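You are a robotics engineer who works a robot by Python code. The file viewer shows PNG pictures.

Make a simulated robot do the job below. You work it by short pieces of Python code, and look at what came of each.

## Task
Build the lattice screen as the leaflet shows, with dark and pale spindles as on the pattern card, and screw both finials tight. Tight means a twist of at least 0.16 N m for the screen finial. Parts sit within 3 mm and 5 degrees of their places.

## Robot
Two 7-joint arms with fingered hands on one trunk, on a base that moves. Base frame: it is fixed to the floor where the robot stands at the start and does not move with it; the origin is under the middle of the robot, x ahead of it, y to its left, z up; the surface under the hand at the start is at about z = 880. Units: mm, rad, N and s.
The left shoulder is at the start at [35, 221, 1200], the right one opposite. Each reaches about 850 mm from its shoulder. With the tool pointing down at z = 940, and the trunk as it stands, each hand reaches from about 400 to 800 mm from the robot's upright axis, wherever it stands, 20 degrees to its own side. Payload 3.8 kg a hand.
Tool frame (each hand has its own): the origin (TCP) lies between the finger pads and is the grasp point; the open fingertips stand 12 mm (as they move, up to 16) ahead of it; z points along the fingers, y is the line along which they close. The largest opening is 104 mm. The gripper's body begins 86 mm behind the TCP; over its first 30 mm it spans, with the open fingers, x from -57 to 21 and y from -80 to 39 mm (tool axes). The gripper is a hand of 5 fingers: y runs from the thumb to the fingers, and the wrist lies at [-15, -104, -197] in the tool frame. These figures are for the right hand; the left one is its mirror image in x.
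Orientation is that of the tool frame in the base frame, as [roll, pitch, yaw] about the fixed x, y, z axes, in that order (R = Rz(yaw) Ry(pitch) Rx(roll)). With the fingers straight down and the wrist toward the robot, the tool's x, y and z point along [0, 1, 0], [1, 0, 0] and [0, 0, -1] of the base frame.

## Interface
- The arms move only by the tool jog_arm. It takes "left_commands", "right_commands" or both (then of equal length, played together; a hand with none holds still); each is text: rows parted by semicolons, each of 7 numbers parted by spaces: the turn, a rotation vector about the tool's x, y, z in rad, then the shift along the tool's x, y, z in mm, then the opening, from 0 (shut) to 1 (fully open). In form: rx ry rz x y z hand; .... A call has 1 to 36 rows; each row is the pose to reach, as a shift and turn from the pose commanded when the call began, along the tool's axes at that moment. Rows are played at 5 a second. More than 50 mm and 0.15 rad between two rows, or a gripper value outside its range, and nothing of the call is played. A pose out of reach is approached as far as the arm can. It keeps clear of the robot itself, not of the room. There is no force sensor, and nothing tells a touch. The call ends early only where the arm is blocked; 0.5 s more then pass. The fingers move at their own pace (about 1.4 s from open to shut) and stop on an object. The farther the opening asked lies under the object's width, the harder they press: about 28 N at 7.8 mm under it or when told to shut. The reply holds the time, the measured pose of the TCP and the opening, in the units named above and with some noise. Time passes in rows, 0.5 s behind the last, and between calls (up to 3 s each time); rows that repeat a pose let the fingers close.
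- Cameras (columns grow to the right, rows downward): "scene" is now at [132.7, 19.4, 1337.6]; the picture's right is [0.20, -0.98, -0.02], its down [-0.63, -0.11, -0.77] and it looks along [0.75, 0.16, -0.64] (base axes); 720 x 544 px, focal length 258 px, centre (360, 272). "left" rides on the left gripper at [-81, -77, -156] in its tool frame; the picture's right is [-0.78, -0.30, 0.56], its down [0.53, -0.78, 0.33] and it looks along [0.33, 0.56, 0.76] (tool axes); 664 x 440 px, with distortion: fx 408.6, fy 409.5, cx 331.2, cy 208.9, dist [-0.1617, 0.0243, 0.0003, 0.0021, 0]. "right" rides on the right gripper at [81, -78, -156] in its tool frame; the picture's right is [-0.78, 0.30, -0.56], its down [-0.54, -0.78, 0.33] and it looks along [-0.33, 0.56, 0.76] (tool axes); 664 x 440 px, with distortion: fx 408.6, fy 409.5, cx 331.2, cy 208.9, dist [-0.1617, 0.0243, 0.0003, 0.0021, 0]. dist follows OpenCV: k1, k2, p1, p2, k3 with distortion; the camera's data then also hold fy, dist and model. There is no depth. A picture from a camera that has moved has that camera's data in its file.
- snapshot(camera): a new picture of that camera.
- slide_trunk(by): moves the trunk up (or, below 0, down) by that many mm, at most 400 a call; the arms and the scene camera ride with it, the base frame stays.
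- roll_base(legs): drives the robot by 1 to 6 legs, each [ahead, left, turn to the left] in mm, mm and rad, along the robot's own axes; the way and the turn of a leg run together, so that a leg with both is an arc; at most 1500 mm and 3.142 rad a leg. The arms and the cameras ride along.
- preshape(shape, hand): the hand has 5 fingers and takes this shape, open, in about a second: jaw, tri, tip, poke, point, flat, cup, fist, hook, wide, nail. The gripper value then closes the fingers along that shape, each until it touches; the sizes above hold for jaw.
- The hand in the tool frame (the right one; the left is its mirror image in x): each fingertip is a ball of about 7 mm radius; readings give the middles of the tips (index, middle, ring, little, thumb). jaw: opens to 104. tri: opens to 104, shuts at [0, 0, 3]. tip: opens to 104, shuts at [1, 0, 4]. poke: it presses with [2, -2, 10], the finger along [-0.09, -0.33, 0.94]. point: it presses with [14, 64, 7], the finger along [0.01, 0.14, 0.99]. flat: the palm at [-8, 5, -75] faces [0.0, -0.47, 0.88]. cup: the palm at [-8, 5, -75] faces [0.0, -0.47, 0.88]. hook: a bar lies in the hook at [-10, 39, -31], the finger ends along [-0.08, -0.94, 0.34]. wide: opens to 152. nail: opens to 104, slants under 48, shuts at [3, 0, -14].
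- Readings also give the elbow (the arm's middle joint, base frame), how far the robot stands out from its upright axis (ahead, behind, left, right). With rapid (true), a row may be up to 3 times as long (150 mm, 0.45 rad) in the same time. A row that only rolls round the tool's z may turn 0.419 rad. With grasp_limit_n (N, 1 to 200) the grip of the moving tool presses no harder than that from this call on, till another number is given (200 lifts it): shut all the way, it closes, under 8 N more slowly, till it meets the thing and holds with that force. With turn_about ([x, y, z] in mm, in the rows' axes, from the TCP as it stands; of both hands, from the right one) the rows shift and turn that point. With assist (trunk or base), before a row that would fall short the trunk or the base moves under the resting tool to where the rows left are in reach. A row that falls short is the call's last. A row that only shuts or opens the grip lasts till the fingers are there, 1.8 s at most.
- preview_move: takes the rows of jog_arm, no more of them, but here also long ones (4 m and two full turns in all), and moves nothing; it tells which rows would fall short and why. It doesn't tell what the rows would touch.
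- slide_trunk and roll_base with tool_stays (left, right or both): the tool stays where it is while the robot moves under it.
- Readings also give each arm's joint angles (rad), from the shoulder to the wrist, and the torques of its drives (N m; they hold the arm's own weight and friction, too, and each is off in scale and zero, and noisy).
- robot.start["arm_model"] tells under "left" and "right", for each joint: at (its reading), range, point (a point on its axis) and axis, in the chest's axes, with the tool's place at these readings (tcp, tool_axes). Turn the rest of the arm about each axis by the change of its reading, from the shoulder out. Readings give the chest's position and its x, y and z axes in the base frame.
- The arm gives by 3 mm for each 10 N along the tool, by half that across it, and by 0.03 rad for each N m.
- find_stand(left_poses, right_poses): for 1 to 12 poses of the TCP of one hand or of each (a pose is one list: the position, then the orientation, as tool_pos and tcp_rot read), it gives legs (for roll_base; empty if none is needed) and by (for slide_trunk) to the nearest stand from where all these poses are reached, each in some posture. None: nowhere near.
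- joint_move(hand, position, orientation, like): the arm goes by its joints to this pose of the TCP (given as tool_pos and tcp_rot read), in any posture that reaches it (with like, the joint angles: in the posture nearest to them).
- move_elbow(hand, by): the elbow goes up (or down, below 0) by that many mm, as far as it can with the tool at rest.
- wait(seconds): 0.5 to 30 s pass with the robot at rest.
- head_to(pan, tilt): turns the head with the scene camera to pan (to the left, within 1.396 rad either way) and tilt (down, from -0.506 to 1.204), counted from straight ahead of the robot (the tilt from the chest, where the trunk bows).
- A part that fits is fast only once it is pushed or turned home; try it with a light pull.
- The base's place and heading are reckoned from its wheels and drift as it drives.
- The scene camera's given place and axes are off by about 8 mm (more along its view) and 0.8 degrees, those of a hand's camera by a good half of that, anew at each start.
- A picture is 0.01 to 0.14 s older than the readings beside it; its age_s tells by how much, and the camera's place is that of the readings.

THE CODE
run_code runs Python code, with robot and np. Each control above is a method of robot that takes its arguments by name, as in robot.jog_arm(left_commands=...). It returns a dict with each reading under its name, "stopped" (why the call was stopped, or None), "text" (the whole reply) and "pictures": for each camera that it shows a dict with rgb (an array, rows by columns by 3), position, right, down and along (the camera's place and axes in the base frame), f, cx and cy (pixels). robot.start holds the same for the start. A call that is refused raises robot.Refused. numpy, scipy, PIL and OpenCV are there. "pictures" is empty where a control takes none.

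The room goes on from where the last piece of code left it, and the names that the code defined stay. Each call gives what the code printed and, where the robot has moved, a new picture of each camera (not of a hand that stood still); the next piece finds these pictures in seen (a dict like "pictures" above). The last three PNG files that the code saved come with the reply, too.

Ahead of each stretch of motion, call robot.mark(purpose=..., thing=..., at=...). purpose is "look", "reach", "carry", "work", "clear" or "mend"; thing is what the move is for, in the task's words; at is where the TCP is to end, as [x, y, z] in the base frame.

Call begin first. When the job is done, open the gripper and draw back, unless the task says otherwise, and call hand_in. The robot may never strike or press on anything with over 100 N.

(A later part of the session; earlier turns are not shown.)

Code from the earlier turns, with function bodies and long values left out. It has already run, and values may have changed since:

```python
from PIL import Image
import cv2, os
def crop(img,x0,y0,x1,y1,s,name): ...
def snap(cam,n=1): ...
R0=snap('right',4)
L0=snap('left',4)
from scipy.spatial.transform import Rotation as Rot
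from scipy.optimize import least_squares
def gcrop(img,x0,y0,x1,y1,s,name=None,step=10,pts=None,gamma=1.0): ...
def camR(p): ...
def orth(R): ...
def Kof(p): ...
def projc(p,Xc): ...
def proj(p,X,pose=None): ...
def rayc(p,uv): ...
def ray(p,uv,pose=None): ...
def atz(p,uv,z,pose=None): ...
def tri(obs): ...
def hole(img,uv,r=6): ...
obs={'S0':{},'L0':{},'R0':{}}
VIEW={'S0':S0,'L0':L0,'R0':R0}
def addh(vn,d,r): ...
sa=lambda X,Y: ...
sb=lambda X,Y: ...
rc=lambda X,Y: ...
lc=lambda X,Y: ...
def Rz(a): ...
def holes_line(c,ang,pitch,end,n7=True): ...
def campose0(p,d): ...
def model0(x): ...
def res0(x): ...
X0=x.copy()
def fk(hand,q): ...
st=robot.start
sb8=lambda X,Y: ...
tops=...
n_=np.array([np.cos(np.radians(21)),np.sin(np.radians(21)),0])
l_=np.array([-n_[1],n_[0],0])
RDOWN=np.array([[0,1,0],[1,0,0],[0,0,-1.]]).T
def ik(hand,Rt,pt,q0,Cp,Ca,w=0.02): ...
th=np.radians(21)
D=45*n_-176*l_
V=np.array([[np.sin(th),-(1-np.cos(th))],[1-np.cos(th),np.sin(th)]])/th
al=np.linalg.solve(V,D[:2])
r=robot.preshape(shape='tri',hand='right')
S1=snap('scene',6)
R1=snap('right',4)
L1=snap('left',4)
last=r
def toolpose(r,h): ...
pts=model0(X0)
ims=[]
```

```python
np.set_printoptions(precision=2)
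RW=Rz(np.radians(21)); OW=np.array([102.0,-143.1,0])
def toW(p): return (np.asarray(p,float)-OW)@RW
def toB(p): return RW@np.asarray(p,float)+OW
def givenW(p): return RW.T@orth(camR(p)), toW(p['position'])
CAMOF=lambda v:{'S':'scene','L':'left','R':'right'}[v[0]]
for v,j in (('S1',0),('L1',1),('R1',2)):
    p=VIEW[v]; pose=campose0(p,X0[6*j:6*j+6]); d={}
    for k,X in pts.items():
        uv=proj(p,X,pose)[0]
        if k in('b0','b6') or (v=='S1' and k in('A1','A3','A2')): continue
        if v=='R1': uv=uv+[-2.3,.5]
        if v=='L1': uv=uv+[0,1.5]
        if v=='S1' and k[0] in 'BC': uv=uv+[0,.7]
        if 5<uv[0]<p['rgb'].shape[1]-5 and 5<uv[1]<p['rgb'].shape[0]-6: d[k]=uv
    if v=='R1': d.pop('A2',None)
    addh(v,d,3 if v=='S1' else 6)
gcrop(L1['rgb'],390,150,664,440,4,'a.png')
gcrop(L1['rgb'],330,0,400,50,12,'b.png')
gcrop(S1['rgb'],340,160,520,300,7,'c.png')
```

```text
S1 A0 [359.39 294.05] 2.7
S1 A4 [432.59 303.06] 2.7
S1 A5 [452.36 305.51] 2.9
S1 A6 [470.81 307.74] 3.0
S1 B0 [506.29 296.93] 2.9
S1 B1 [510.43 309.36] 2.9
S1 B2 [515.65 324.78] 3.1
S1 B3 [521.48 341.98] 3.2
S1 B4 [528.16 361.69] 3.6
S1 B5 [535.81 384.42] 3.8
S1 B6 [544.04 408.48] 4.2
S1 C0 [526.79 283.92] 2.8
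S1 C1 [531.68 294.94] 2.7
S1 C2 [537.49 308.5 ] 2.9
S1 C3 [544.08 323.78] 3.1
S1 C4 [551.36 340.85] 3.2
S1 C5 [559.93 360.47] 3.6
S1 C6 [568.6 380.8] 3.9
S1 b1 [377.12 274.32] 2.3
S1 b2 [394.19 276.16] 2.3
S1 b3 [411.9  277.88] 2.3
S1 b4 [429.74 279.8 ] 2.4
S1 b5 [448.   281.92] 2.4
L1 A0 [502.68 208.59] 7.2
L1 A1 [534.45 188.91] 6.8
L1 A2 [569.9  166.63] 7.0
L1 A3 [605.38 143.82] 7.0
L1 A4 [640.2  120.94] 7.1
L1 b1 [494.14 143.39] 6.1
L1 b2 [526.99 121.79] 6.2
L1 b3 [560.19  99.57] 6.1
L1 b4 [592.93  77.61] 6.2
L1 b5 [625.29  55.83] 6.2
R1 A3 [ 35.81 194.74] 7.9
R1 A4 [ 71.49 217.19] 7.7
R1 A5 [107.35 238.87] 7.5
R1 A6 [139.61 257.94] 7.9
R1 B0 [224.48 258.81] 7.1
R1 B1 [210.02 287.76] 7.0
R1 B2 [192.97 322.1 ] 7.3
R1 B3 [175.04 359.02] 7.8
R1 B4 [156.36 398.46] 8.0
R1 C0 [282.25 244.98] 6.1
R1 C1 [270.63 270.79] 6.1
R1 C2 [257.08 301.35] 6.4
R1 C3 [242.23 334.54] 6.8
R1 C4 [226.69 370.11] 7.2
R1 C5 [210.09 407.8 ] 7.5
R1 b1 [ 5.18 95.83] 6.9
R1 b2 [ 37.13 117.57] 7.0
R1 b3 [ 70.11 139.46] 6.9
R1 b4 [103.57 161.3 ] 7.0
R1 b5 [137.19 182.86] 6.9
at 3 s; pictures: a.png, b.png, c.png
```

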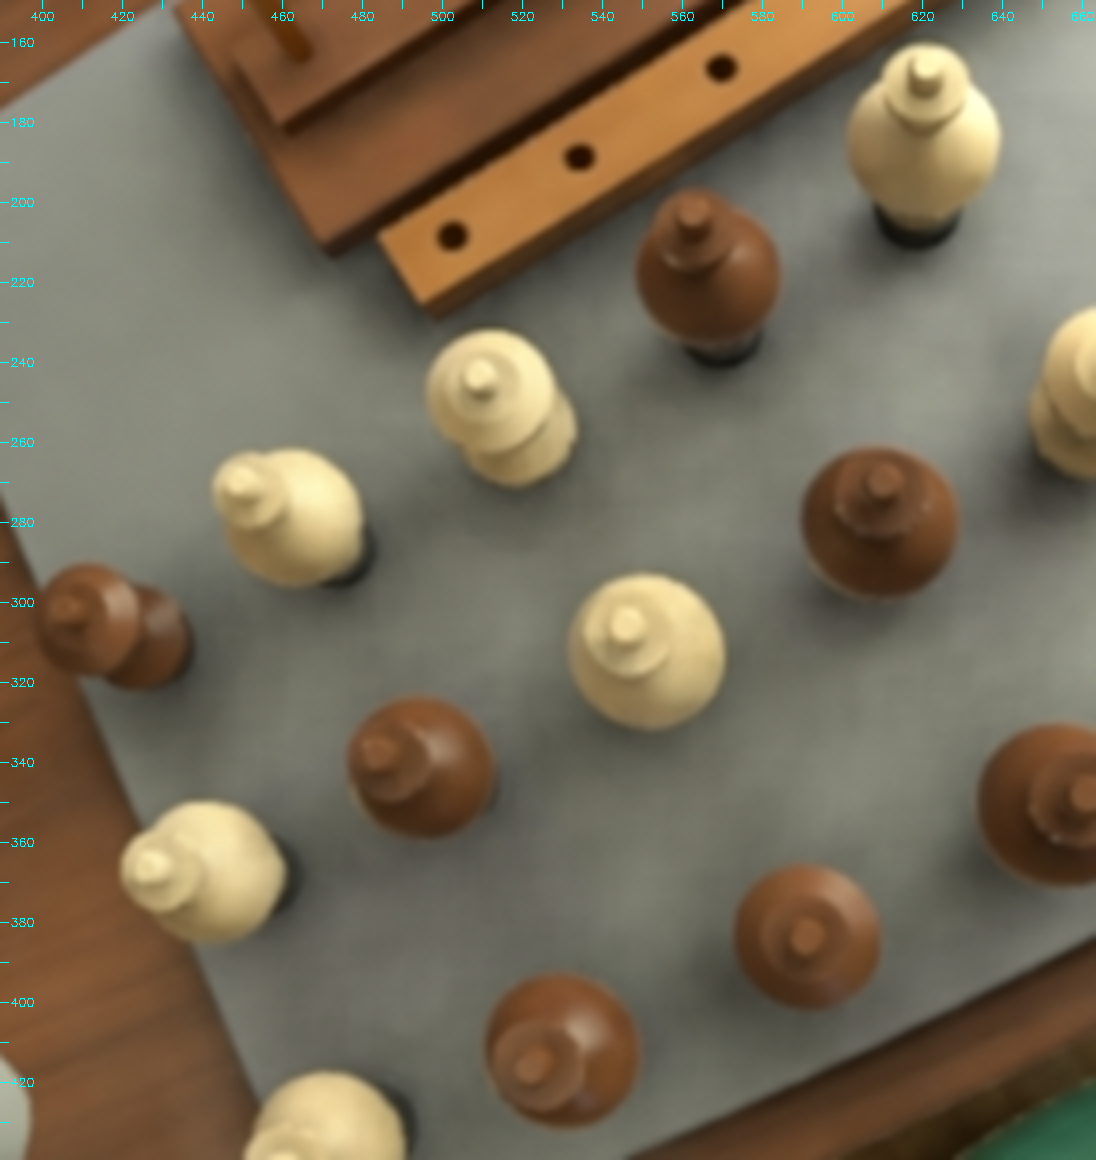

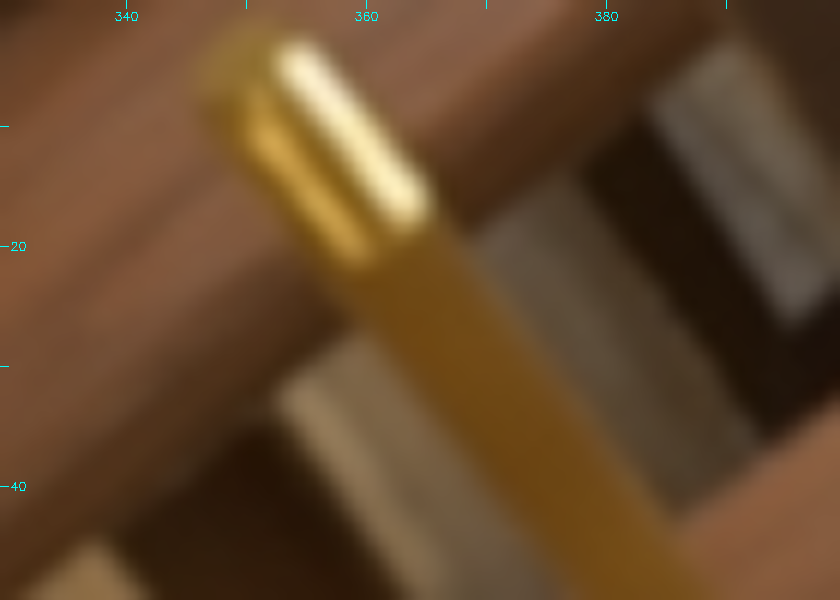

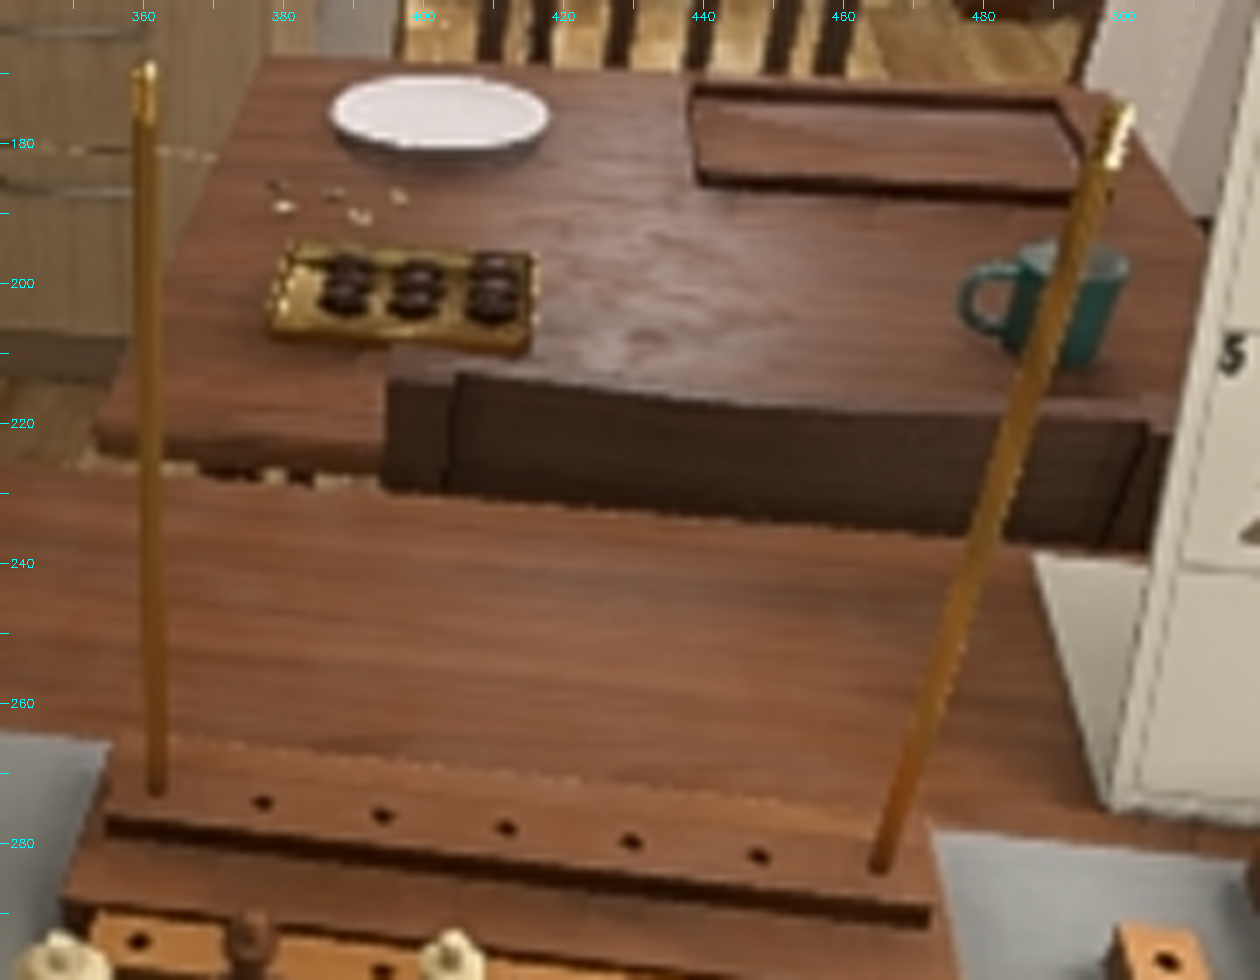

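```python
la4=lambda X,Y:np.array([390+X/4-.5,150+Y/4-.5])
for k,(a,b) in tops.items():
    obs['S0'][k]=np.array(sb8(*a)); obs['L0'][k]=np.array(lc(*b))
for k,q in {'r0c0':(65,608),'r0c1':(236,484),'r0c2':(480,374),'r0c3':(691,216),'r0c4':(926,69),'r1c0':(148,868),'r1c1':(376,751),'r1c2':(627,623),'r1c3':(883,480),'r2c1':(531,1066),'r2c2':(806,936)}.items(): obs['L1'][k]=la4(*q)
obs['L1']['t0']=np.array([330+252/12-.5,62/12-.5]); obs['R1']['t6']=np.array([793/3-.5,40+61/3-.5])
obs['S1']['t0']=np.array([340+144/7-.5,160+65/7-.5]); obs['S1']['t6']=np.array([340+1119/7-.5,160+106/7-.5])
obs['S0']['t0']=np.array(sa(135,118)); obs['S0']['t6']=np.array(sa(1072,56))
TYPE={'r0c0':'DS','r0c1':'PL','r0c2':'PS','r0c3':'DL','r0c4':'PL','r1c0':'PL','r1c1':'DL','r1c2':'PL','r1c3':'DL','r1c4':'PS','r2c0':'PL','r2c1':'DL','r2c2':'DS','r2c3':'DL','r2c4':'DS'}
PAR={'mS':np.zeros(6),'mL':np.zeros(6),'mR':np.zeros(6),'odo':np.zeros(3),'pe':np.array([44.,40.]),'z':np.array([911.,921.,1186.,982.,962.]),
 'A':np.array([579,-13,-np.pi/2]),'B':np.array([501,-227,-np.pi]),'C':np.array([558,-286,-np.pi]),'b':np.array([649,-7,-np.pi/2])}
for k in TYPE: PAR[k]=np.array([523-70*int(k[1]),246-59*int(k[3])],float)
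PRI={'mS':(np.zeros(6),np.r_[[.011]*3,[6]*3]),'mL':(np.zeros(6),np.r_[[.006]*3,[3]*3]),'mR':(np.zeros(6),np.r_[[.006]*3,[3]*3]),'odo':(np.zeros(3),np.array([6,6,.015]))}
for k in TYPE: PRI[k]=(PAR[k].copy(),np.array([20,20.]))
def vpose(v,P,p=None):
    p=VIEW[v] if p is None else p
    R,t=givenW(p); d=P['m'+v[0]]+P.get('v'+v,0)
    t=t+R@d[3:]; R=R@Rot.from_rotvec(d[:3]).as_matrix()
    if v in('S0','L0','R0'):
        o=P['odo']; Q=Rz(o[2]); R=Q@R; t=Q@t+[o[0],o[1],0]
    return R,t
def landmarks(P):
    pts={}
    for n in 'ABCb':
        cx,cy,a=P[n]
        for i,X in enumerate(holes_line([cx,cy,P['z'][1 if n=='b' else 0]],a,*P['pe'])): pts[n+str(i)]=X
    for i in '06': pts['t'+i]=np.r_[pts['b'+i][:2],P['z'][2]]
    for k,t in TYPE.items(): pts[k]=np.r_[P[k],P['z'][3 if t[1]=='L' else 4]]
    for k in P:
        if k.startswith('X'): pts[k]=P[k]
    return pts
EXTRA=[]
def BA(verbose=True):
    global PAR,LM
    for v in obs:
        if 'v'+v not in PAR: PAR['v'+v]=np.zeros(6); PRI['v'+v]=(np.zeros(6),np.r_[[.001]*3,[.3]*3])
    keys=list(PAR); sz=np.cumsum([0]+[len(PAR[k]) for k in keys])
    un=lambda x:{k:x[sz[i]:sz[i+1]] for i,k in enumerate(keys)}
    def f(x,det=False):
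        P=un(x); pts=landmarks(P); r=[]; out={}
        for v,o in obs.items():
            if not o: continue
            ks=list(o); e=proj(VIEW[v],np.array([pts[k] for k in ks]),vpose(v,P))-np.array([o[k] for k in ks])
            sg=np.array([.15 if k[0] in 'ABCb' else .45 for k in ks]); r.append((e/sg[:,None]).ravel()); out[v]=(ks,e)
        for k,(m,s_) in PRI.items(): r.append((P[k]-m)/s_)
        for g in EXTRA: r.append(g(P))
        return out if det else np.concatenate(r)
    s=least_squares(f,np.concatenate([PAR[k] for k in keys]),x_scale='jac',loss='soft_l1',f_scale=2.5)
    PAR=un(s.x); LM=landmarks(PAR); sd=un(np.sqrt(np.diag(np.linalg.pinv(s.jac.T@s.jac))))
    if verbose:
        print('cost',round(s.cost,1),len(s.fun))
        for k in ('mS','mL','mR'): print(k,np.degrees(PAR[k][:3]),PAR[k][3:],'sd',np.degrees(sd[k][:3]),sd[k][3:])
        for k in ('odo','pe','z','A','B','C','b'): print(k,PAR[k],'sd',sd[k], np.degrees(PAR[k][2]).round(2) if k in 'ABCb' else '')
        for v,(ks,e) in f(s.x,True).items():
            n=np.linalg.norm(e,axis=1); print(v,'rms',np.sqrt((n**2).mean()).round(2),'worst',ks[n.argmax()],e[n.argmax()],'dv',np.degrees(PAR['v'+v][:3]),PAR['v'+v][3:])
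BA()
for k in TYPE: print(k,TYPE[k],LM[k])
```

```text
cost 65.1 393
mS [ 0.99 -0.01  0.13] [-0.95 -6.65 -3.2 ] sd [0.08 0.19 0.15] [2.4  3.44 3.23]
mL [-0.26  0.49 -0.22] [-2.55 -3.19  3.43] sd [0.16 0.13 0.18] [2.39 2.34 2.2 ]
mR [ 0.12 -0.17 -0.04] [-0.92  6.48 -0.73] sd [0.15 0.1  0.18] [2.59 2.54 2.25]
odo [-1.43  2.43 -0.  ] sd [1.2  1.07 0.  ] 
pe [43.87 39.85] sd [0.57 0.52] 
z [ 912.83  922.62 1184.23  981.24  959.32] sd [6.33 6.22 3.27 5.53 5.84] 
A [574.02 -13.32  -1.57] sd [3.14 2.23 0.  ] -90.12
B [ 495.96 -225.63   -3.14] sd [2.73 3.75 0.  ] -180.19
C [ 553.03 -284.14   -3.16] sd [3.2  4.44 0.  ] -180.97
b [643.92  -6.49  -1.57] sd [3.83 2.33 0.  ] -90.12
S0 rms 0.27 worst r1c4 [0.13 0.81] dv [-0.01  0.03 -0.02] [ 0.01  0.03 -0.25]
L0 rms 0.45 worst r0c1 [-0.23  0.99] dv [-0.01 -0.    0.03] [ 0.11 -0.12  0.38]
R0 rms 0.08 worst B6 [-0.   -0.16] dv [ 0.   -0.04 -0.02] [-0.14  0.02  0.01]
S1 rms 0.09 worst t0 [-0.17 -0.06] dv [ 0.02 -0.03  0.02] [-0.02 -0.05  0.25]
L1 rms 0.43 worst r0c0 [0.15 0.9 ] dv [ 0.    0.01 -0.03] [-0.13  0.09 -0.34]
R1 rms 0.12 worst t6 [0.3 0.3] dv [-0.    0.04  0.02] [ 0.13  0.03 -0.02]
r0c0 DS [520.84 245.83 959.32]
r0c1 PL [520.58 186.54 981.24]
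r0c2 PS [520.58 127.26 959.32]
r0c3 DL [520.05  68.97 981.24]
r0c4 PL [519.78  10.2  981.24]
r1c0 PL [450.47 245.82 981.24]
r1c1 DL [450.98 186.89 981.24]
r1c2 PL [450.6  127.64 981.24]
r1c3 DL [450.62  68.19 981.24]
r1c4 PS [450.17   9.89 959.32]
r2c0 PL [383.   246.   981.24]
r2c1 DL [380.73 186.72 981.24]
r2c2 DS [380.06 127.72 959.32]
r2c3 DL [379.82  69.06 981.24]
r2c4 DS [383.    10.   959.32]
at 3 s; pictures: none, as the robot has not moved
```

```python
def RD(yaw): return Rz(np.radians(yaw))@RDOWN
def toolW(r,h):
    R,t=toolpose(r,h); return RW.T@R,toW(t)
CMD={}; OPEN={'left':1.0,'right':1.0}
for h in('left','right'):
    R,t=toolW(last,h); CMD[h]=(Rz(0.3595-np.radians(21))@RDOWN,t); print(h,t,np.degrees(Rot.from_matrix(R@RDOWN.T).as_rotvec()))
LOG=[]
def plan(h,wps,start=None,blend=25,amax=14.):
    """wps: list of (pos,R,opening_mm or None,speed mm/row). Rounded corners, eased ends."""
    R0,t0=start[:2] if start else CMD[h]; o0=start[2] if start else OPEN[h]
    Ps=[np.array(t0,float)];Rs=[R0];Os=[o0];Vs=[]
    for w in wps:
        Ps.append(np.array(w[0],float));Rs.append(Rs[-1] if w[1] is None else w[1]);Os.append(Os[-1] if w[2] is None else w[2]/104.);Vs.append(w[3])
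    L=[max(np.linalg.norm(Ps[i+1]-Ps[i]),np.linalg.norm(Rot.from_matrix(Rs[i].T@Rs[i+1]).as_rotvec())*330,1e-3) for i in range(len(Vs))]
    S=np.r_[0,np.cumsum(L)]
    def raw(s):
        i=min(max(np.searchsorted(S,s,'right')-1,0),len(L)-1); u=(s-S[i])/L[i]
        return Ps[i]+u*(Ps[i+1]-Ps[i]),Rs[i]@Rot.from_rotvec(u*Rot.from_matrix(Rs[i].T@Rs[i+1]).as_rotvec()).as_matrix(),Os[i]+u*(Os[i+1]-Os[i])
    def at(s):
        p,R,o=raw(s)
        for i in range(1,len(L)):
            b=min(blend,L[i-1]*.45,L[i]*.45)
            if abs(s-S[i])<b:
                u=(s-S[i]+b)/(2*b); p=(1-u)**2*raw(S[i]-b)[0]+2*u*(1-u)*Ps[i]+u*u*raw(S[i]+b)[0]
        return p,R,o
    g=np.linspace(0,S[-1],600); ds=g[1]
    v=np.array([Vs[min(np.searchsorted(S,s,'right')-1,len(L)-1)] for s in g],float)
    v[0]=min(v[0],3);v[-1]=min(v[-1],2)
    for i in range(1,len(g)): v[i]=min(v[i],np.sqrt(v[i-1]**2+2*amax*ds))
    for i in range(len(g)-2,-1,-1): v[i]=min(v[i],np.sqrt(v[i+1]**2+2*amax*ds))
    T=np.r_[0,np.cumsum(2*ds/(v[1:]+v[:-1]))]; n=max(1,int(np.ceil(T[-1]-1e-6)))
    return [at(np.interp(T[-1]*(k+1)/n,T,g)) for k in range(n)]
def rows(h,seq):
    R0,t0=CMD[h]
    return '; '.join(' '.join('%.5f'%x for x in np.r_[Rot.from_matrix(R0.T@R).as_rotvec(),R0.T@(p-t0),min(1,max(0,o))]) for p,R,o in seq)
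def report(r,hs):
    for h in hs:
        R,t=toolW(r,h); print(h,'at',t,'err',t-CMD[h][1],'rot',np.degrees(Rot.from_matrix(R@CMD[h][0].T).as_rotvec()),'w',r[h+'_grip_width'],'q',np.array(r[h+'_joint angles']))
    if r['stopped']: print('STOPPED',r['stopped'])
def play(seqs,quiet=False,**kw):
    global last
    n=max(len(s) for s in seqs.values()); assert n<=36,n
    seqs={h:s+[s[-1]]*(n-len(s)) for h,s in seqs.items()}
    r=robot.jog_arm(**{h+'_commands':rows(h,s) for h,s in seqs.items()},**kw); last=r
    for h,s in seqs.items(): CMD[h]=(s[-1][1],s[-1][0]); OPEN[h]=s[-1][2]
    LOG.append(({h:CMD[h] for h in CMD},{k:v for k,v in r.items() if k!='pictures'}))
    if not quiet or r['stopped']: report(r,seqs)
    if r['stopped']: print(r['text']); raise RuntimeError('stopped')
    return r
def go(h,wps,**kw): return play({h:plan(h,wps)},**kw)
def mark(purpose,thing,p): robot.mark(purpose=purpose,thing=thing,at=[round(float(x),1) for x in toB(p)])
def newview(cam,n=3):
    c={'scene':'S','left':'L','right':'R'}[cam]; i=1+max(int(v[1:]) for v in VIEW if v[0]==c)
    v=c+str(i); VIEW[v]=snap(cam,n); VIEW[v]['read']={k:x for k,x in last.items() if k!='pictures'}; VIEW[v]['cmd']=dict(CMD); return v
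tgt=np.r_[LM['r0c3'][:2],1030]
seq=plan('left',[(tgt+[-5,10,40],RD(-15),56,42),(tgt,RD(-15),56,30)])
print(len(seq)); print(robot.preview_move(left_commands=rows('left',seq))['text'])
mark('reach','dark long spindle',np.r_[tgt[:2],937])
r=play({'left':seq}); print(r['text'])
v=newview('left'); print(v)
gcrop(VIEW[v]['rgb'],0,0,664,440,2,'a.png',step=20,pts=proj(VIEW[v],np.array(list(LM.values())),vpose(v,PAR)))
```

```text
left [ 464.01  198.93 1197.9 ] [-0.   -0.09 -0.3 ]
right [ 521.61 -212.44 1218.1 ] [-0.   -0.03 -0.36]
9
every row is in reach
left fingertips at the last pose, as now bent (base frame): [[620.0, 105.0, 1028.0], [619.0, 123.0, 1027.0], [552.0, 131.0, 1086.0], [549.0, 143.0, 1093.0], [502.0, 101.0, 1029.0]]
left at [ 518.99   68.14 1030.2 ] err [-1.06 -0.83  0.2 ] rot [ 0.2  0.1 -0.2] w 55.8 q [ 1.26  0.68 -1.04  1.93  0.89 -1.49  0.81]
clock: 6.4
left_tool_pos: [562.1, 106.5, 1030.2]
left_tcp_rot: [-3.139, -0.003, 1.672]
left_grip_width: 55.8
left_shape: tri
left_fingertips: [[-8.5, 34.5, 4.7], [8.7, 34.9, 3.4], [25.2, -6.1, -56.1], [36.5, -8.3, -60.6], [0.3, -35.8, 3.0]]
left_joint angles: [1.264, 0.677, -1.042, 1.932, 0.885, -1.491, 0.81]
left_joint torques: [14.84, 1.23, 8.23, 1.03, -0.28, 0.51, -0.11]
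left_elbow: [215.8, 310.1, 1120.0]
right_tool_pos: [665.2, -154.5, 1218.0]
right_tcp_rot: [3.141, 0.0, 1.933]
right_grip_width: 102.0
right_shape: tri
right_fingertips: [[9.8, 56.7, 3.6], [-8.8, 59.5, 3.6], [-25.1, -6.2, -55.1], [-35.8, -8.1, -61.8], [-0.1, -60.3, 1.7]]
right_joint angles: [1.616, 0.815, -0.862, 1.766, -1.991, 1.806, -2.407]
right_joint torques: [18.29, 0.37, 8.67, -0.34, -0.71, -0.63, 0.07]
right_elbow: [487.5, -447.7, 1210.2]
left joints allow a turn about the tool's z of: [3.142, -2.618]
trunk travel left (down, up): [-275.0, 181.0]
robot x, y, heading: [102.0, -143.1, 0.358]
stands out: [600.0, 361.0, 458.0, 498.0]
chest position: [98.3, -147.4, 1202.9]
chest axes: [[0.9321, 0.3513, -0.0882], [-0.3526, 0.9358, 0.0], [0.0825, 0.0311, 0.9961]]
head pan, tilt: [0.201, 0.611]
L2
at 6 s; pictures: scene, left, a.png
```

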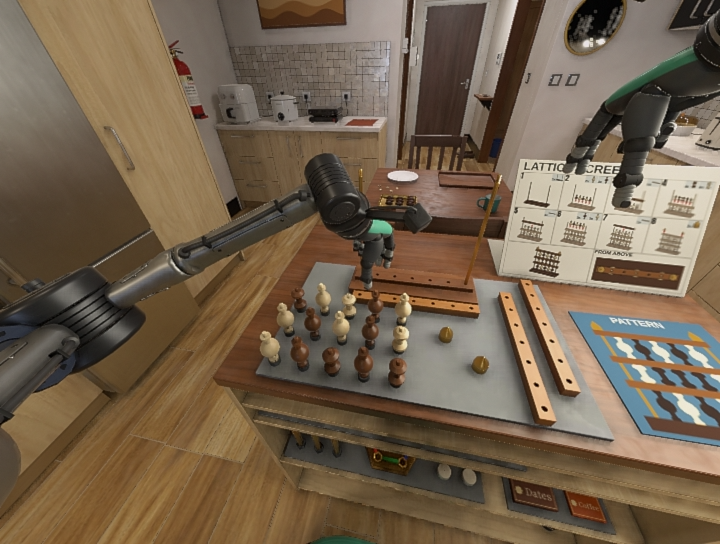

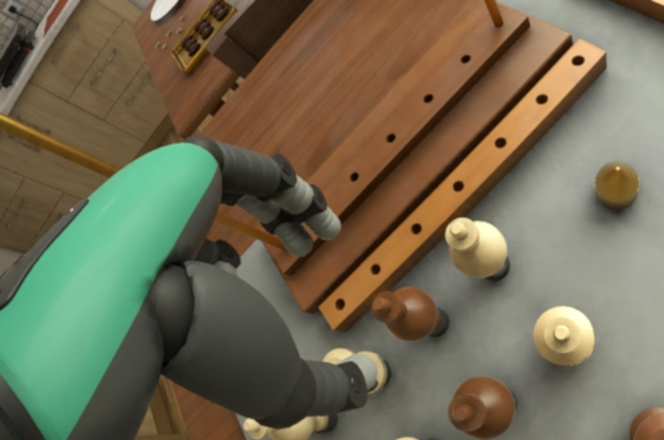

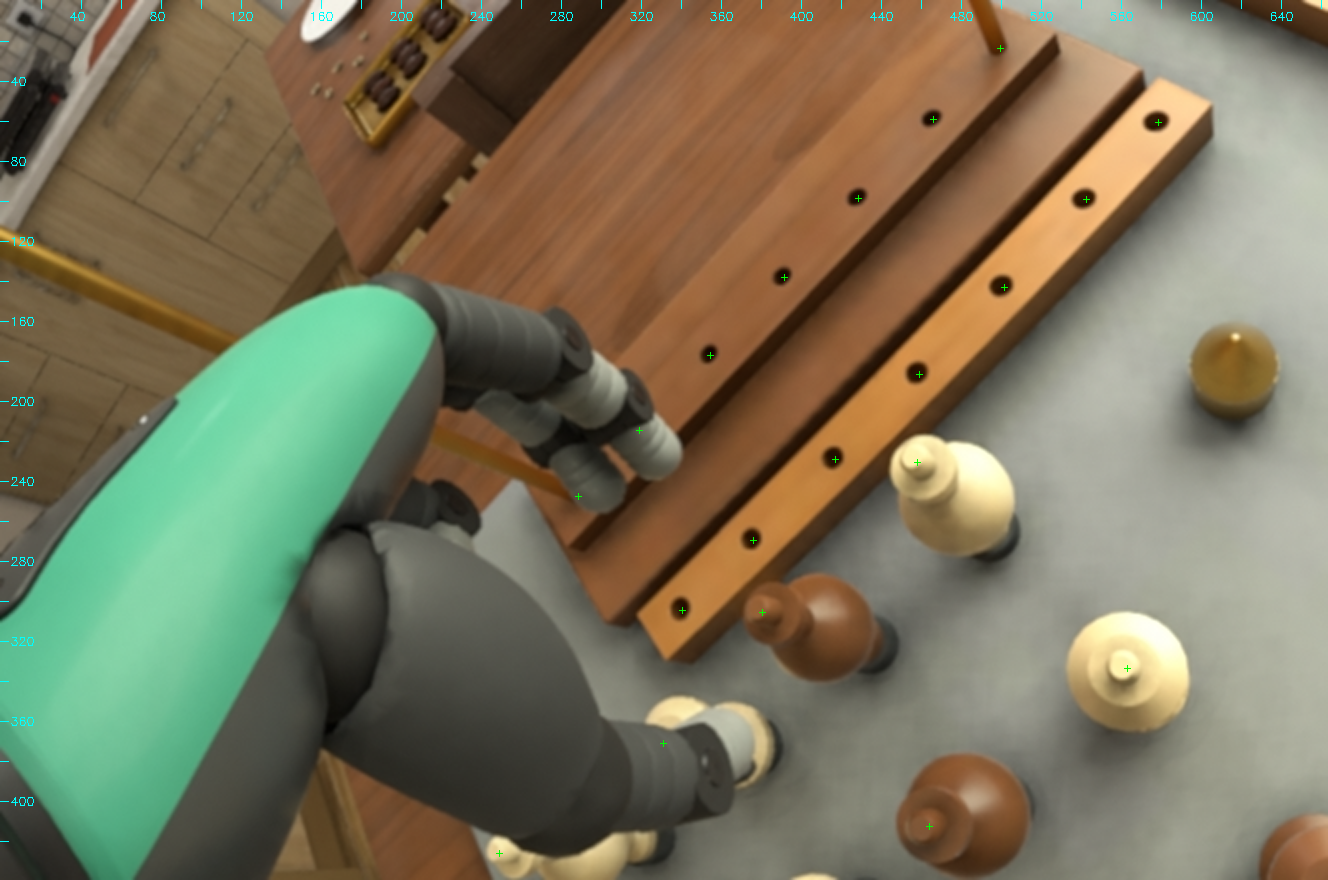

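```python
def autoholes(v,keys,off=(0,0),r=None,pr=False):
    p=VIEW[v]; obs.setdefault(v,{}); pose=vpose(v,PAR)
    for k in keys:
        uv=proj(p,LM[k],pose)[0]+off
        rr=r or int(round(8.5/2*p['f']/np.linalg.norm(LM[k]-pose[1])+3.5))
        c,dia=hole(p['rgb'],uv,rr); obs[v][k]=c
        if pr: print(v,k,c,c-uv,round(dia,1),round(dia*((LM[k]-pose[1])@pose[0][:,2])/p['f'],2))
autoholes('L2',['A%d'%i for i in range(7)]+['b2','b3','b4','b5'],pr=True)
BA()
gcrop(VIEW['L2']['rgb'],360,200,530,350,7,'a.png',gamma=.8)
r2=newview('right'); s2=newview('scene',6)
crop(R0['rgb'],310,195,410,340,9,'b.png')
gcrop(VIEW[s2]['rgb'],250,270,420,400,8,'c.png',gamma=.8)
```

```text
L2 A0 [339.77 303.67] [-1.07 -1.07] 9.7 7.57
L2 A1 [375.26 268.88] [-1.12 -0.97] 9.6 7.28
L2 A2 [416.02 228.32] [-1.24 -0.8 ] 10.1 7.51
L2 A3 [457.96 185.87] [-1.32 -0.69] 10.4 7.49
L2 A4 [500.1 142.4] [-1.44 -0.61] 10.5 7.38
L2 A5 [541.48  98.86] [-1.5  -0.62] 10.4 7.12
L2 A6 [577.62  60.28] [-1.35 -0.62] 10.8 7.21
L2 b2 [354.02 176.49] [-0.8  -0.71] 8.1 6.69
L2 b3 [390.63 137.62] [-0.9  -0.59] 8.3 6.71
L2 b4 [427.99  98.04] [-0.93 -0.53] 8.4 6.68
L2 b5 [465.25  58.61] [-1.06 -0.42] 8.3 6.45
cost 67.5 421
mS [ 1.   -0.09  0.06] [ 0.61 -7.2  -2.69] sd [0.08 0.17 0.14] [1.81 2.12 1.82]
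mL [-0.28  0.35 -0.33] [-1.37 -3.87  2.87] sd [0.16 0.1  0.16] [1.9  1.86 1.99]
mR [ 0.19 -0.19 -0.11] [ 0.03  5.97 -0.02] sd [0.14 0.1  0.17] [1.91 1.98 1.92]
odo [-0.92  2.58 -0.  ] sd [0.77 0.88 0.  ] 
pe [43.85 39.85] sd [0.13 0.13] 
z [ 913.28  923.04 1184.44  981.89  959.96] sd [2.42 2.42 2.19 2.47 2.61] 
A [575.04 -13.93  -1.57] sd [1.98 2.02 0.  ] -90.01
B [ 497.39 -226.27   -3.14] sd [1.97 1.9  0.  ] -180.1
C [ 554.54 -284.66   -3.16] sd [2.13 2.05 0.  ] -180.88
b [644.93  -7.    -1.57] sd [2.1  2.18 0.  ] -90.01
S0 rms 0.27 worst r1c4 [0.12 0.81] dv [-0.02  0.03 -0.02] [ 0.01  0.05 -0.28]
L0 rms 0.46 worst r1c1 [-0.01 -1.01] dv [-0.01  0.    0.03] [ 0.13 -0.15  0.46]
R0 rms 0.08 worst C4 [-0.03  0.15] dv [ 0.   -0.05 -0.03] [-0.16  0.03 -0.01]
S1 rms 0.09 worst b2 [ 0.13 -0.09] dv [ 0.03 -0.03  0.02] [-0.01 -0.06  0.27]
L1 rms 0.44 worst r0c0 [0.16 0.9 ] dv [ 0.02  0.02 -0.03] [-0.22  0.06 -0.31]
R1 rms 0.13 worst t6 [0.38 0.34] dv [0.   0.04 0.02] [0.16 0.02 0.01]
L2 rms 0.07 worst A5 [0.09 0.03] dv [-0.02 -0.01 -0.01] [ 0.07  0.05 -0.08]
at 6 s; pictures: a.png, b.png, c.png
```

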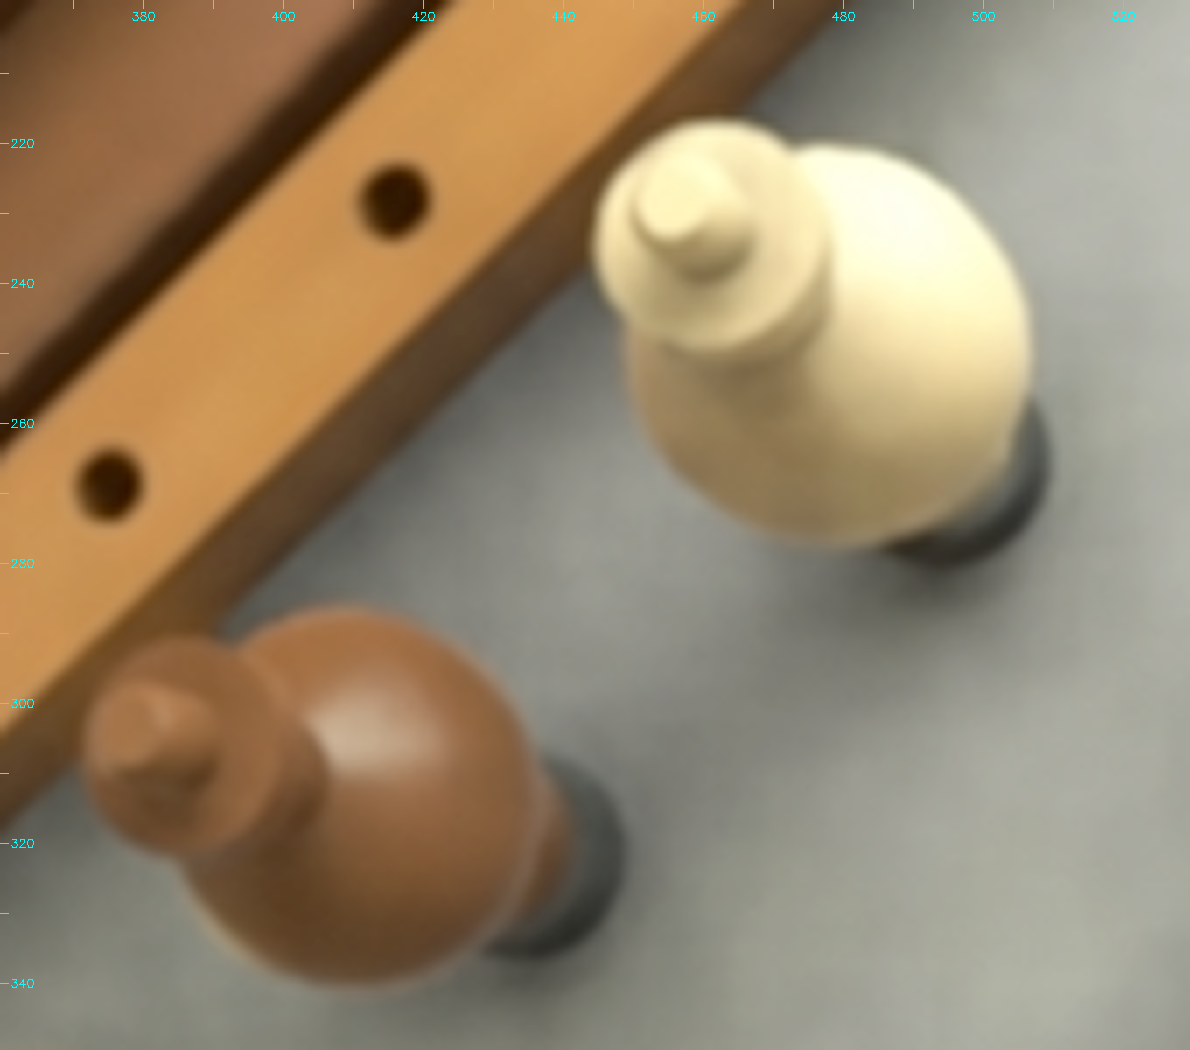

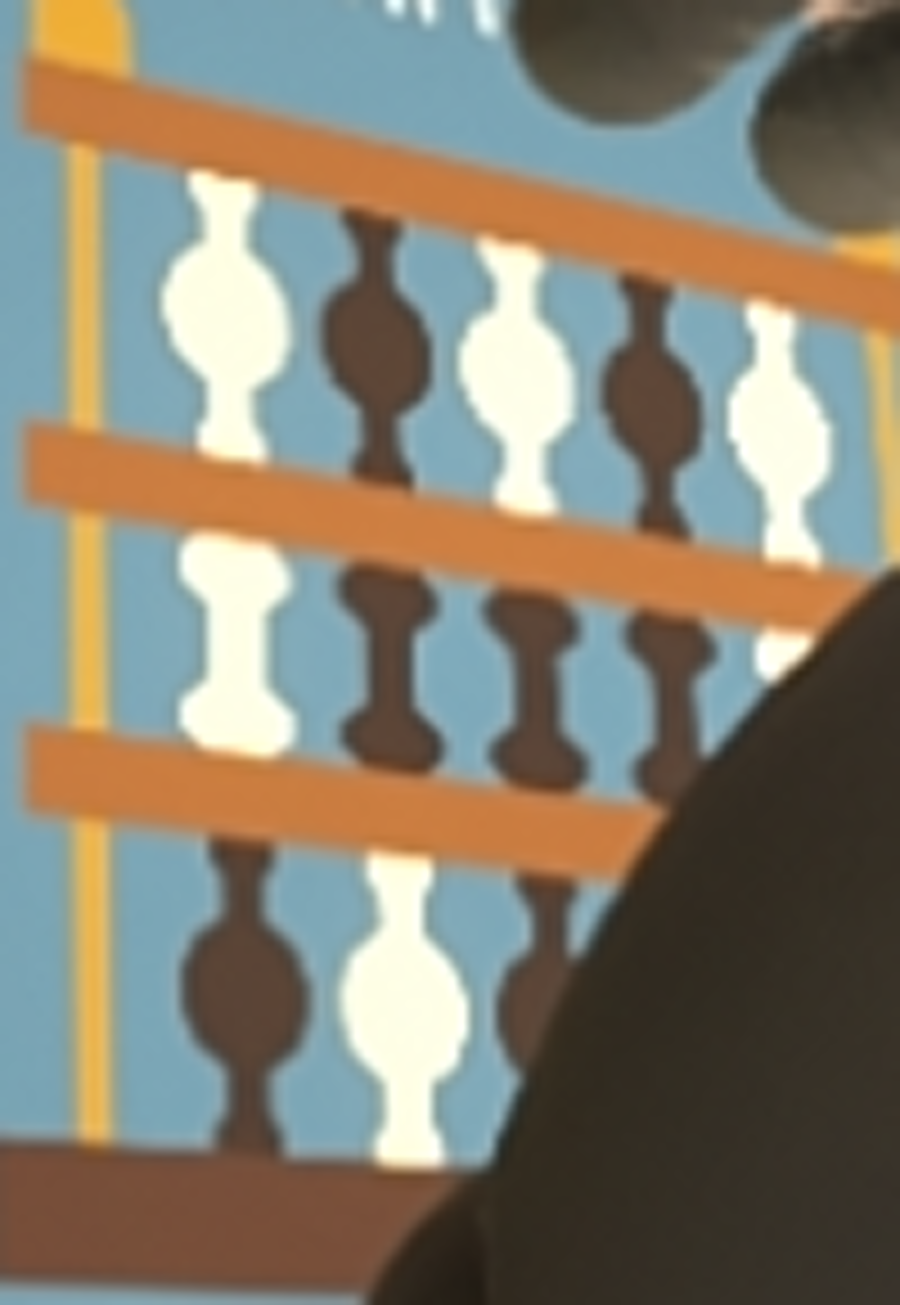

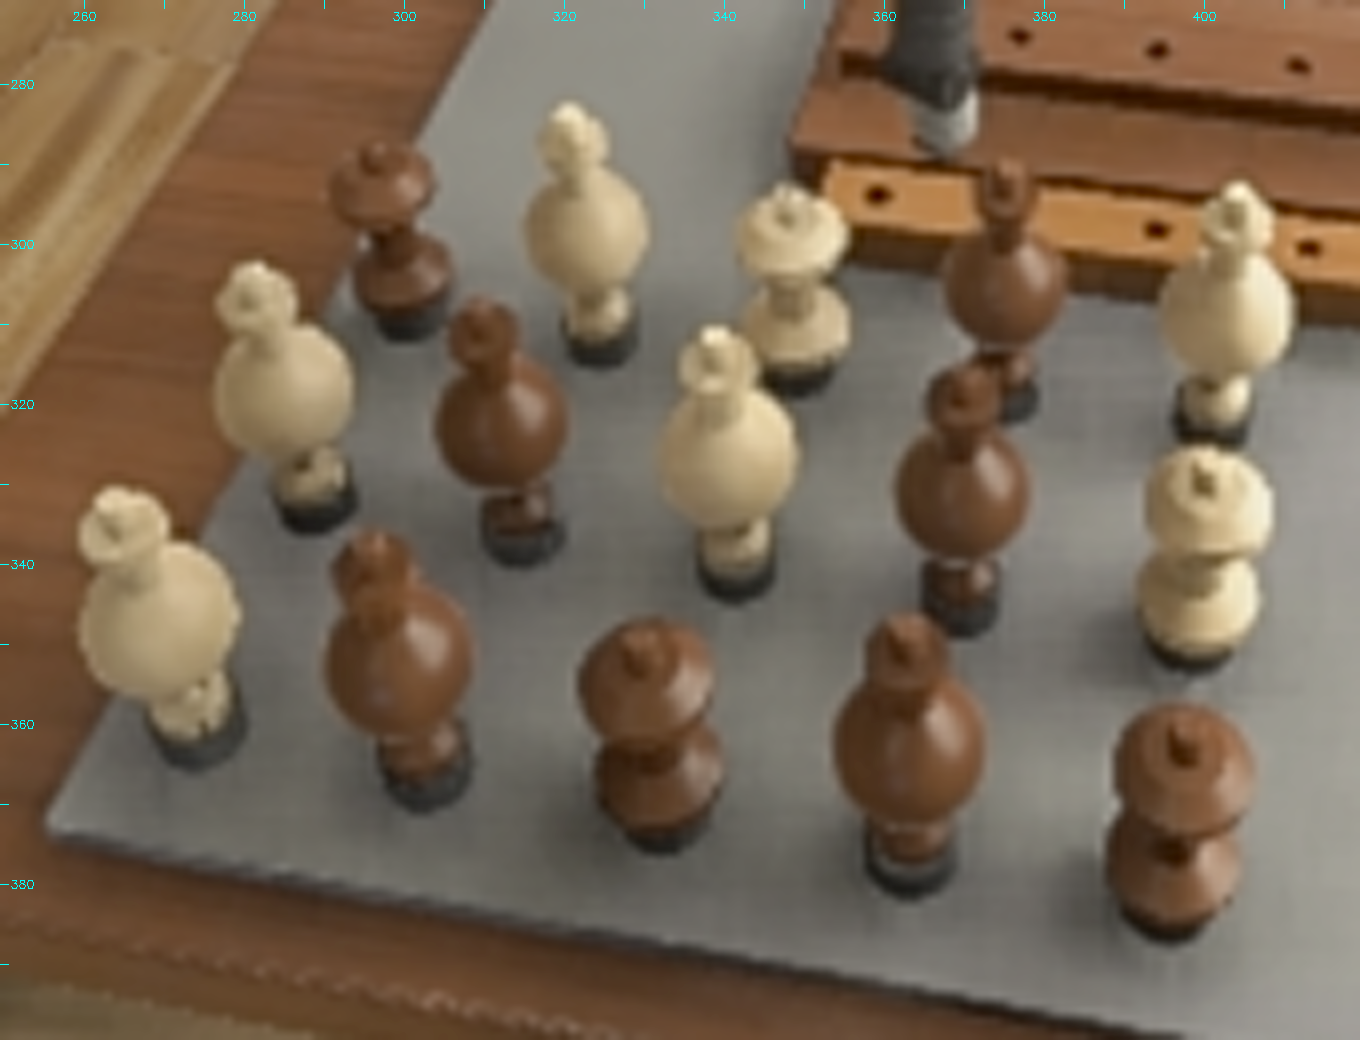

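```python
from scipy.ndimage import map_coordinates, gaussian_filter1d
SH={'L':dict(a=16.2,c=19.,rn=5.6,zn=28.,rc=8.5,H=37.,hb=2.5,rp=3.5,lp=8.,ch=1.0),
    'S':dict(a=14.5,zb=19.5,hb=1.5,rn=6.,zn=12.,rc=9.,H=26.,rp=3.5,lp=8.,ch=1.0)}
def profile(t,s):
    top=[(s['H'],s['rc']),(s['H'],s['rp']),(s['H']+s['lp']-1.5,s['rp']),(s['H']+s['lp'],s['rp']-s['ch']),(s['H']+s['lp'],0.01)]
    if t=='L':
        tm=np.arccos(s['rn']/s['a']); th=(np.arange(8)+.5)/7.5*tm
        half=[(s['c']*np.sin(x),s['a']*np.cos(x)) for x in th]+[(s['zn'],s['rn']),(s['H']-s['hb'],s['rc'])]+top
    else:
        half=[(s['zn'],s['rn']),(s['zb']-s['hb'],s['a']),(s['zb']+s['hb'],s['a'])]+top
    half=np.array(half); return np.r_[half[::-1]*[-1,1],half]
def frame(ax,d):
    e1=d-ax*(d@ax); e1/=np.linalg.norm(e1); return e1,np.cross(ax,e1)
def contour(pr,c,ax,cam,step=1.0):
    d=cam-c; e1,e2=frame(ax,d); D=d@e1; h=d@ax
    dz=np.diff(pr[:,0]);dr=np.diff(pr[:,1]); sl=dr/np.maximum(dz,1e-4)
    cs=(pr[:-1,1]-sl*(pr[:-1,0]-h))/D; out=[]
    for i in range(len(sl)):
        if abs(cs[i])<1:
            ph=np.arccos(cs[i]); Ls=np.hypot(dz[i]*D/np.hypot(D,h),dr[i]); n=int(Ls/step)
            for u in (np.arange(n)+.5)/max(n,1):
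                for sg in(1,-1): out.append((i,u,sg*ph,0))
        if i>0 and sl[i]<sl[i-1]:
            a,b=np.arccos(np.clip([cs[i-1],cs[i]],-1,1)); n=int(round(abs(a-b)*pr[i,1]/step))
            for u in (np.arange(n)+.5)/max(n,1):
                for sg in(1,-1): out.append((i,0,sg*(a+u*(b-a)),1))
    o=np.array(out); X=cpts(pr,c,ax,e1,o)
    i=o[:,0].astype(int); ph=o[:,2]; rad=np.outer(np.cos(ph),e1)+np.outer(np.sin(ph),e2); tan=np.outer(-np.sin(ph),e1)+np.outer(np.cos(ph),e2)
    T=np.where(o[:,3:4]==1,tan,np.outer(dz[i],ax)+dr[i][:,None]*rad)
    V=cam-X; V/=np.linalg.norm(V,axis=1,keepdims=True); N=np.cross(T,V); N/=np.linalg.norm(N,axis=1,keepdims=True); N*=np.sign((N*rad).sum(1))[:,None]
    def inside(Y):
        z=(Y-c)@ax; r=np.linalg.norm(Y-c-z[...,None]*ax,axis=-1); return r<np.interp(z,pr[:,0]+np.arange(len(pr))*1e-6,pr[:,1],0,0)
    ts=np.arange(1,110,.7)[None,:,None]
    hid=inside((X+N*.15)[:,None]+ts*V[:,None]).any(1)
    near=inside((X-N*1.0)[:,None]+(ts+14)*V[:,None]).any(1)|inside((X+N*1.0)[:,None]+(ts+3)*V[:,None]).any(1)
    self_bg=inside((X+N*.6)[:,None]-ts*V[:,None]).any(1)
    k=~hid&~near
    return o[k],X[k],N[k],self_bg[k],e1
def cpts(pr,c,ax,e1,o):
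    e1,e2=frame(ax,e1); i=o[:,0].astype(int); zr=pr[i]+o[:,1:2]*(pr[i+1]-pr[i])
    return c+np.outer(zr[:,0],ax)+zr[:,1:2]*(np.outer(np.cos(o[:,2]),e1)+np.outer(np.sin(o[:,2]),e2))
def labimg(p):
    if 'lab' not in p:
        l=cv2.cvtColor(p['rgb'].astype(np.float32)/255,cv2.COLOR_RGB2Lab); l[...,0]*=.6; p['lab']=l
    return p['lab']
def edges(p,uv,nn,w):
    l=labimg(p); s=np.arange(-w-2,w+2.01,.25); tt=np.c_[-nn[:,1],nn[:,0]]; pr=0
    for o in(-.7,0,.7):
        Q=(uv+o*tt)[:,None]+s[None,:,None]*nn[:,None]
        pr=pr+np.stack([map_coordinates(l[...,k],[Q[...,1],Q[...,0]],order=1,mode='nearest') for k in range(3)],-1)/3
    g=np.linalg.norm(gaussian_filter1d(pr,2.5,axis=1,order=1),axis=-1)*4
    pk=(g[:,1:-1]>g[:,:-2])&(g[:,1:-1]>=g[:,2:])&(abs(s[1:-1])<=w)
    sc=g[:,1:-1]*pk*np.exp(-.5*(s[1:-1]/w)**2); j=sc.argmax(1)+1; r=np.arange(len(uv))
    a,b,c=g[r,j-1],g[r,j],g[r,j+1]; off=s[j]+.25*.5*(a-c)/np.minimum(a-2*b+c,-1e-9)
    H,Wd=l.shape[:2]; ok=(sc.max(1)>0)&(uv[:,0]>3)&(uv[:,0]<Wd-4)&(uv[:,1]>3)&(uv[:,1]<H-4)
    return np.where(ok,off,0),b*ok
def measure(p,pose,pr,c,ax,w,keep=None,step=1.0):
    o,X,N,sb_,e1=contour(pr,c,ax,pose[1],step)
    uv=proj(p,X,pose); nn=proj(p,X+N*.1,pose)-uv; nn/=np.linalg.norm(nn,axis=1,keepdims=True)
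    off,g=edges(p,uv,nn,w); k=g>1.0
    if keep is not None: k&=keep(X,uv,(X-c)@ax)
    wt=np.minimum(g/4,1)*np.where(sb_,.5,1)
    return dict(o=o[k],e1=e1,m=(uv+nn*off[:,None])[k],n=nn[k],w=wt[k],uv=uv,z=((X-c)@ax)[k])
def eres(p,pose,pr,c,ax,M): return ((proj(p,cpts(pr,c,ax,M['e1'],M['o']),pose)-M['m'])*M['n']).sum(1)*M['w']
def overlay(p,Ms,name=None,s=6,pad=12,extra=None,gamma=.8):
    U=np.concatenate([M['uv'] for M in Ms]+([np.atleast_2d(extra)] if extra is not None else [])); x0,y0=np.maximum(U.min(0)-pad,0).astype(int); x1,y1=(U.max(0)+pad).astype(int)
    c=gcrop(p['rgb'],x0,y0,x1,y1,s,step=0,gamma=gamma,pts=None if extra is None else np.atleast_2d(extra))
    for M in Ms:
        for q in M['uv']: cv2.circle(c,tuple(int(round(v)) for v in (q-[x0,y0]+.5)*s-.5),1,(0,90,255),-1)
        for q in M['m']: cv2.circle(c,tuple(int(round(v)) for v in (q-[x0,y0]+.5)*s-.5),1,(255,0,0),-1)
    if name: Image.fromarray(c).save(name)
    return c
UP=np.array([0,0,1.])
ST={k:np.r_[LM[k][:2]] for k in TYPE}; ZS=[982-45-37.]   # ZS: height of the lower shoulder in the socket
VS={'L2':['r0c3','r0c4','r1c3','r1c4'],'L1':['r0c0','r0c1','r0c2','r0c3','r0c4','r1c0','r1c1','r1c2','r1c3','r2c1','r2c2'],'L0':['r0c0','r0c1','r0c2','r0c3','r0c4','r1c0','r1c1','r1c2','r1c3','r1c4','r2c1','r2c2','r2c3'],'S1':list(TYPE),'S0':list(TYPE)}
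def fitshape(VS,ws,free):
    global SH,ST,ZS
    ks=list(TYPE)
    for w in ws:
        Ms=[]
        for v,kk in VS.items():
            pose=vpose(v,PAR)
            for k in kk:
                t=TYPE[k][1]; H=SH[t]['H']; sc=v[0]=='S'
                M=measure(VIEW[v],pose,profile(t,SH[t]),np.r_[ST[k],ZS[0]+H],UP,w*(.6 if sc else 1),lambda X,uv,z:z>-H-.1,2.2 if sc else 1.2); Ms.append((v,k,pose,M))
        def un(x):
            S={t:dict(SH[t]) for t in SH}
            for (t,n),val in zip(free,x[31:]):
                for tt in t: S[tt][n]=val
            return dict(zip(ks,x[:30].reshape(-1,2))),x[30],S
        xs=np.r_[np.concatenate([ST[k] for k in ks]),ZS[0],[SH[t[0]][n] for t,n in free]]
        def f(x):
            P,z,S=un(x); pr={t:profile(t,S[t]) for t in S}
            return np.concatenate([eres(VIEW[v],pose,pr[TYPE[k][1]],np.r_[P[k],z+S[TYPE[k][1]]['H']],UP,M) for v,k,pose,M in Ms]+[(x-xs)*.1])
        s=least_squares(f,xs,loss='cauchy',f_scale=.35,max_nfev=12); ST,z,SH=un(s.x); ZS=[z]
        print(w,np.median(abs(s.fun)).round(3),round(z,2),{t:{k:round(float(x),2) for k,x in SH[t].items()} for t in SH})
    return Ms
FREE=[('L',n) for n in('a','c','rn','zn','rc','H','hb')]+[('S',n) for n in('a','zb','hb','rn','zn','rc','H')]+[('LS','rp'),('LS','lp')]
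Ms=fitshape(VS,[3,2.5,2,1.5],FREE)
overlay(VIEW['L2'],[M for v,k,_,M in Ms if v=='L2'],'a.png',5)
overlay(VIEW['L1'],[M for v,k,_,M in Ms if v=='L1'],'b.png',5)
overlay(VIEW['S1'],[M for v,k,_,M in Ms if v=='S1'],'c.png',8)
for k in TYPE: print(k,ST[k],ST[k]-LM[k][:2])
```

```text
3 0.27 904.99 {'L': {'a': 16.73, 'c': 19.07, 'rn': 5.33, 'zn': 23.07, 'rc': 9.09, 'H': 34.8, 'hb': 1.11, 'rp': 3.11, 'lp': 9.7, 'ch': 1.0}, 'S': {'a': 14.8, 'zb': 18.19, 'hb': 1.27, 'rn': 6.4, 'zn': 11.87, 'rc': 6.67, 'H': 24.54, 'rp': 3.11, 'lp': 9.7, 'ch': 1.0}}
2.5 0.257 905.28 {'L': {'a': 16.75, 'c': 18.89, 'rn': 5.05, 'zn': 21.41, 'rc': 9.1, 'H': 34.63, 'hb': 1.41, 'rp': 2.99, 'lp': 9.85, 'ch': 1.0}, 'S': {'a': 14.84, 'zb': 17.88, 'hb': 1.09, 'rn': 6.57, 'zn': 11.6, 'rc': 6.67, 'H': 25.01, 'rp': 2.99, 'lp': 9.85, 'ch': 1.0}}
2 0.245 905.29 {'L': {'a': 16.75, 'c': 18.92, 'rn': 5.01, 'zn': 20.33, 'rc': 9.07, 'H': 34.71, 'hb': 1.84, 'rp': 3.0, 'lp': 9.61, 'ch': 1.0}, 'S': {'a': 14.85, 'zb': 17.88, 'hb': 0.95, 'rn': 6.71, 'zn': 11.35, 'rc': 6.67, 'H': 25.17, 'rp': 3.0, 'lp': 9.61, 'ch': 1.0}}
1.5 0.237 905.32 {'L': {'a': 16.74, 'c': 18.88, 'rn': 5.86, 'zn': 21.22, 'rc': 9.07, 'H': 34.72, 'hb': 1.95, 'rp': 2.96, 'lp': 9.49, 'ch': 1.0}, 'S': {'a': 14.86, 'zb': 18.0, 'hb': 0.75, 'rn': 6.73, 'zn': 11.06, 'rc': 6.67, 'H': 25.29, 'rp': 2.96, 'lp': 9.49, 'ch': 1.0}}
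r0c0 [520.47 244.31] [-0.67 -0.62]
r0c1 [520.14 185.11] [-0.81 -0.56]
r0c2 [520.67 126.48] [-0.44  0.03]
r0c3 [520.64  67.8 ] [-0.01 -0.42]
r0c4 [520.21   9.04] [-0.29 -0.49]
r1c0 [450.69 244.03] [-0.06 -0.68]
r1c1 [450.76 185.38] [-0.62 -0.47]
r1c2 [450.64 126.38] [-0.49 -0.29]
r1c3 [450.6   67.84] [-0.67  0.53]
r1c4 [450.75   8.97] [-0.24 -0.16]
r2c0 [380.43 243.8 ] [-2.57 -2.2 ]
r2c1 [380.75 185.47] [-0.47 -0.04]
r2c2 [380.72 126.61] [-0.   -0.01]
r2c3 [380.75  67.48] [ 0.18 -0.61]
r2c4 [380.09   8.69] [-2.91 -1.31]
at 6 s; pictures: a.png, b.png, c.png
```

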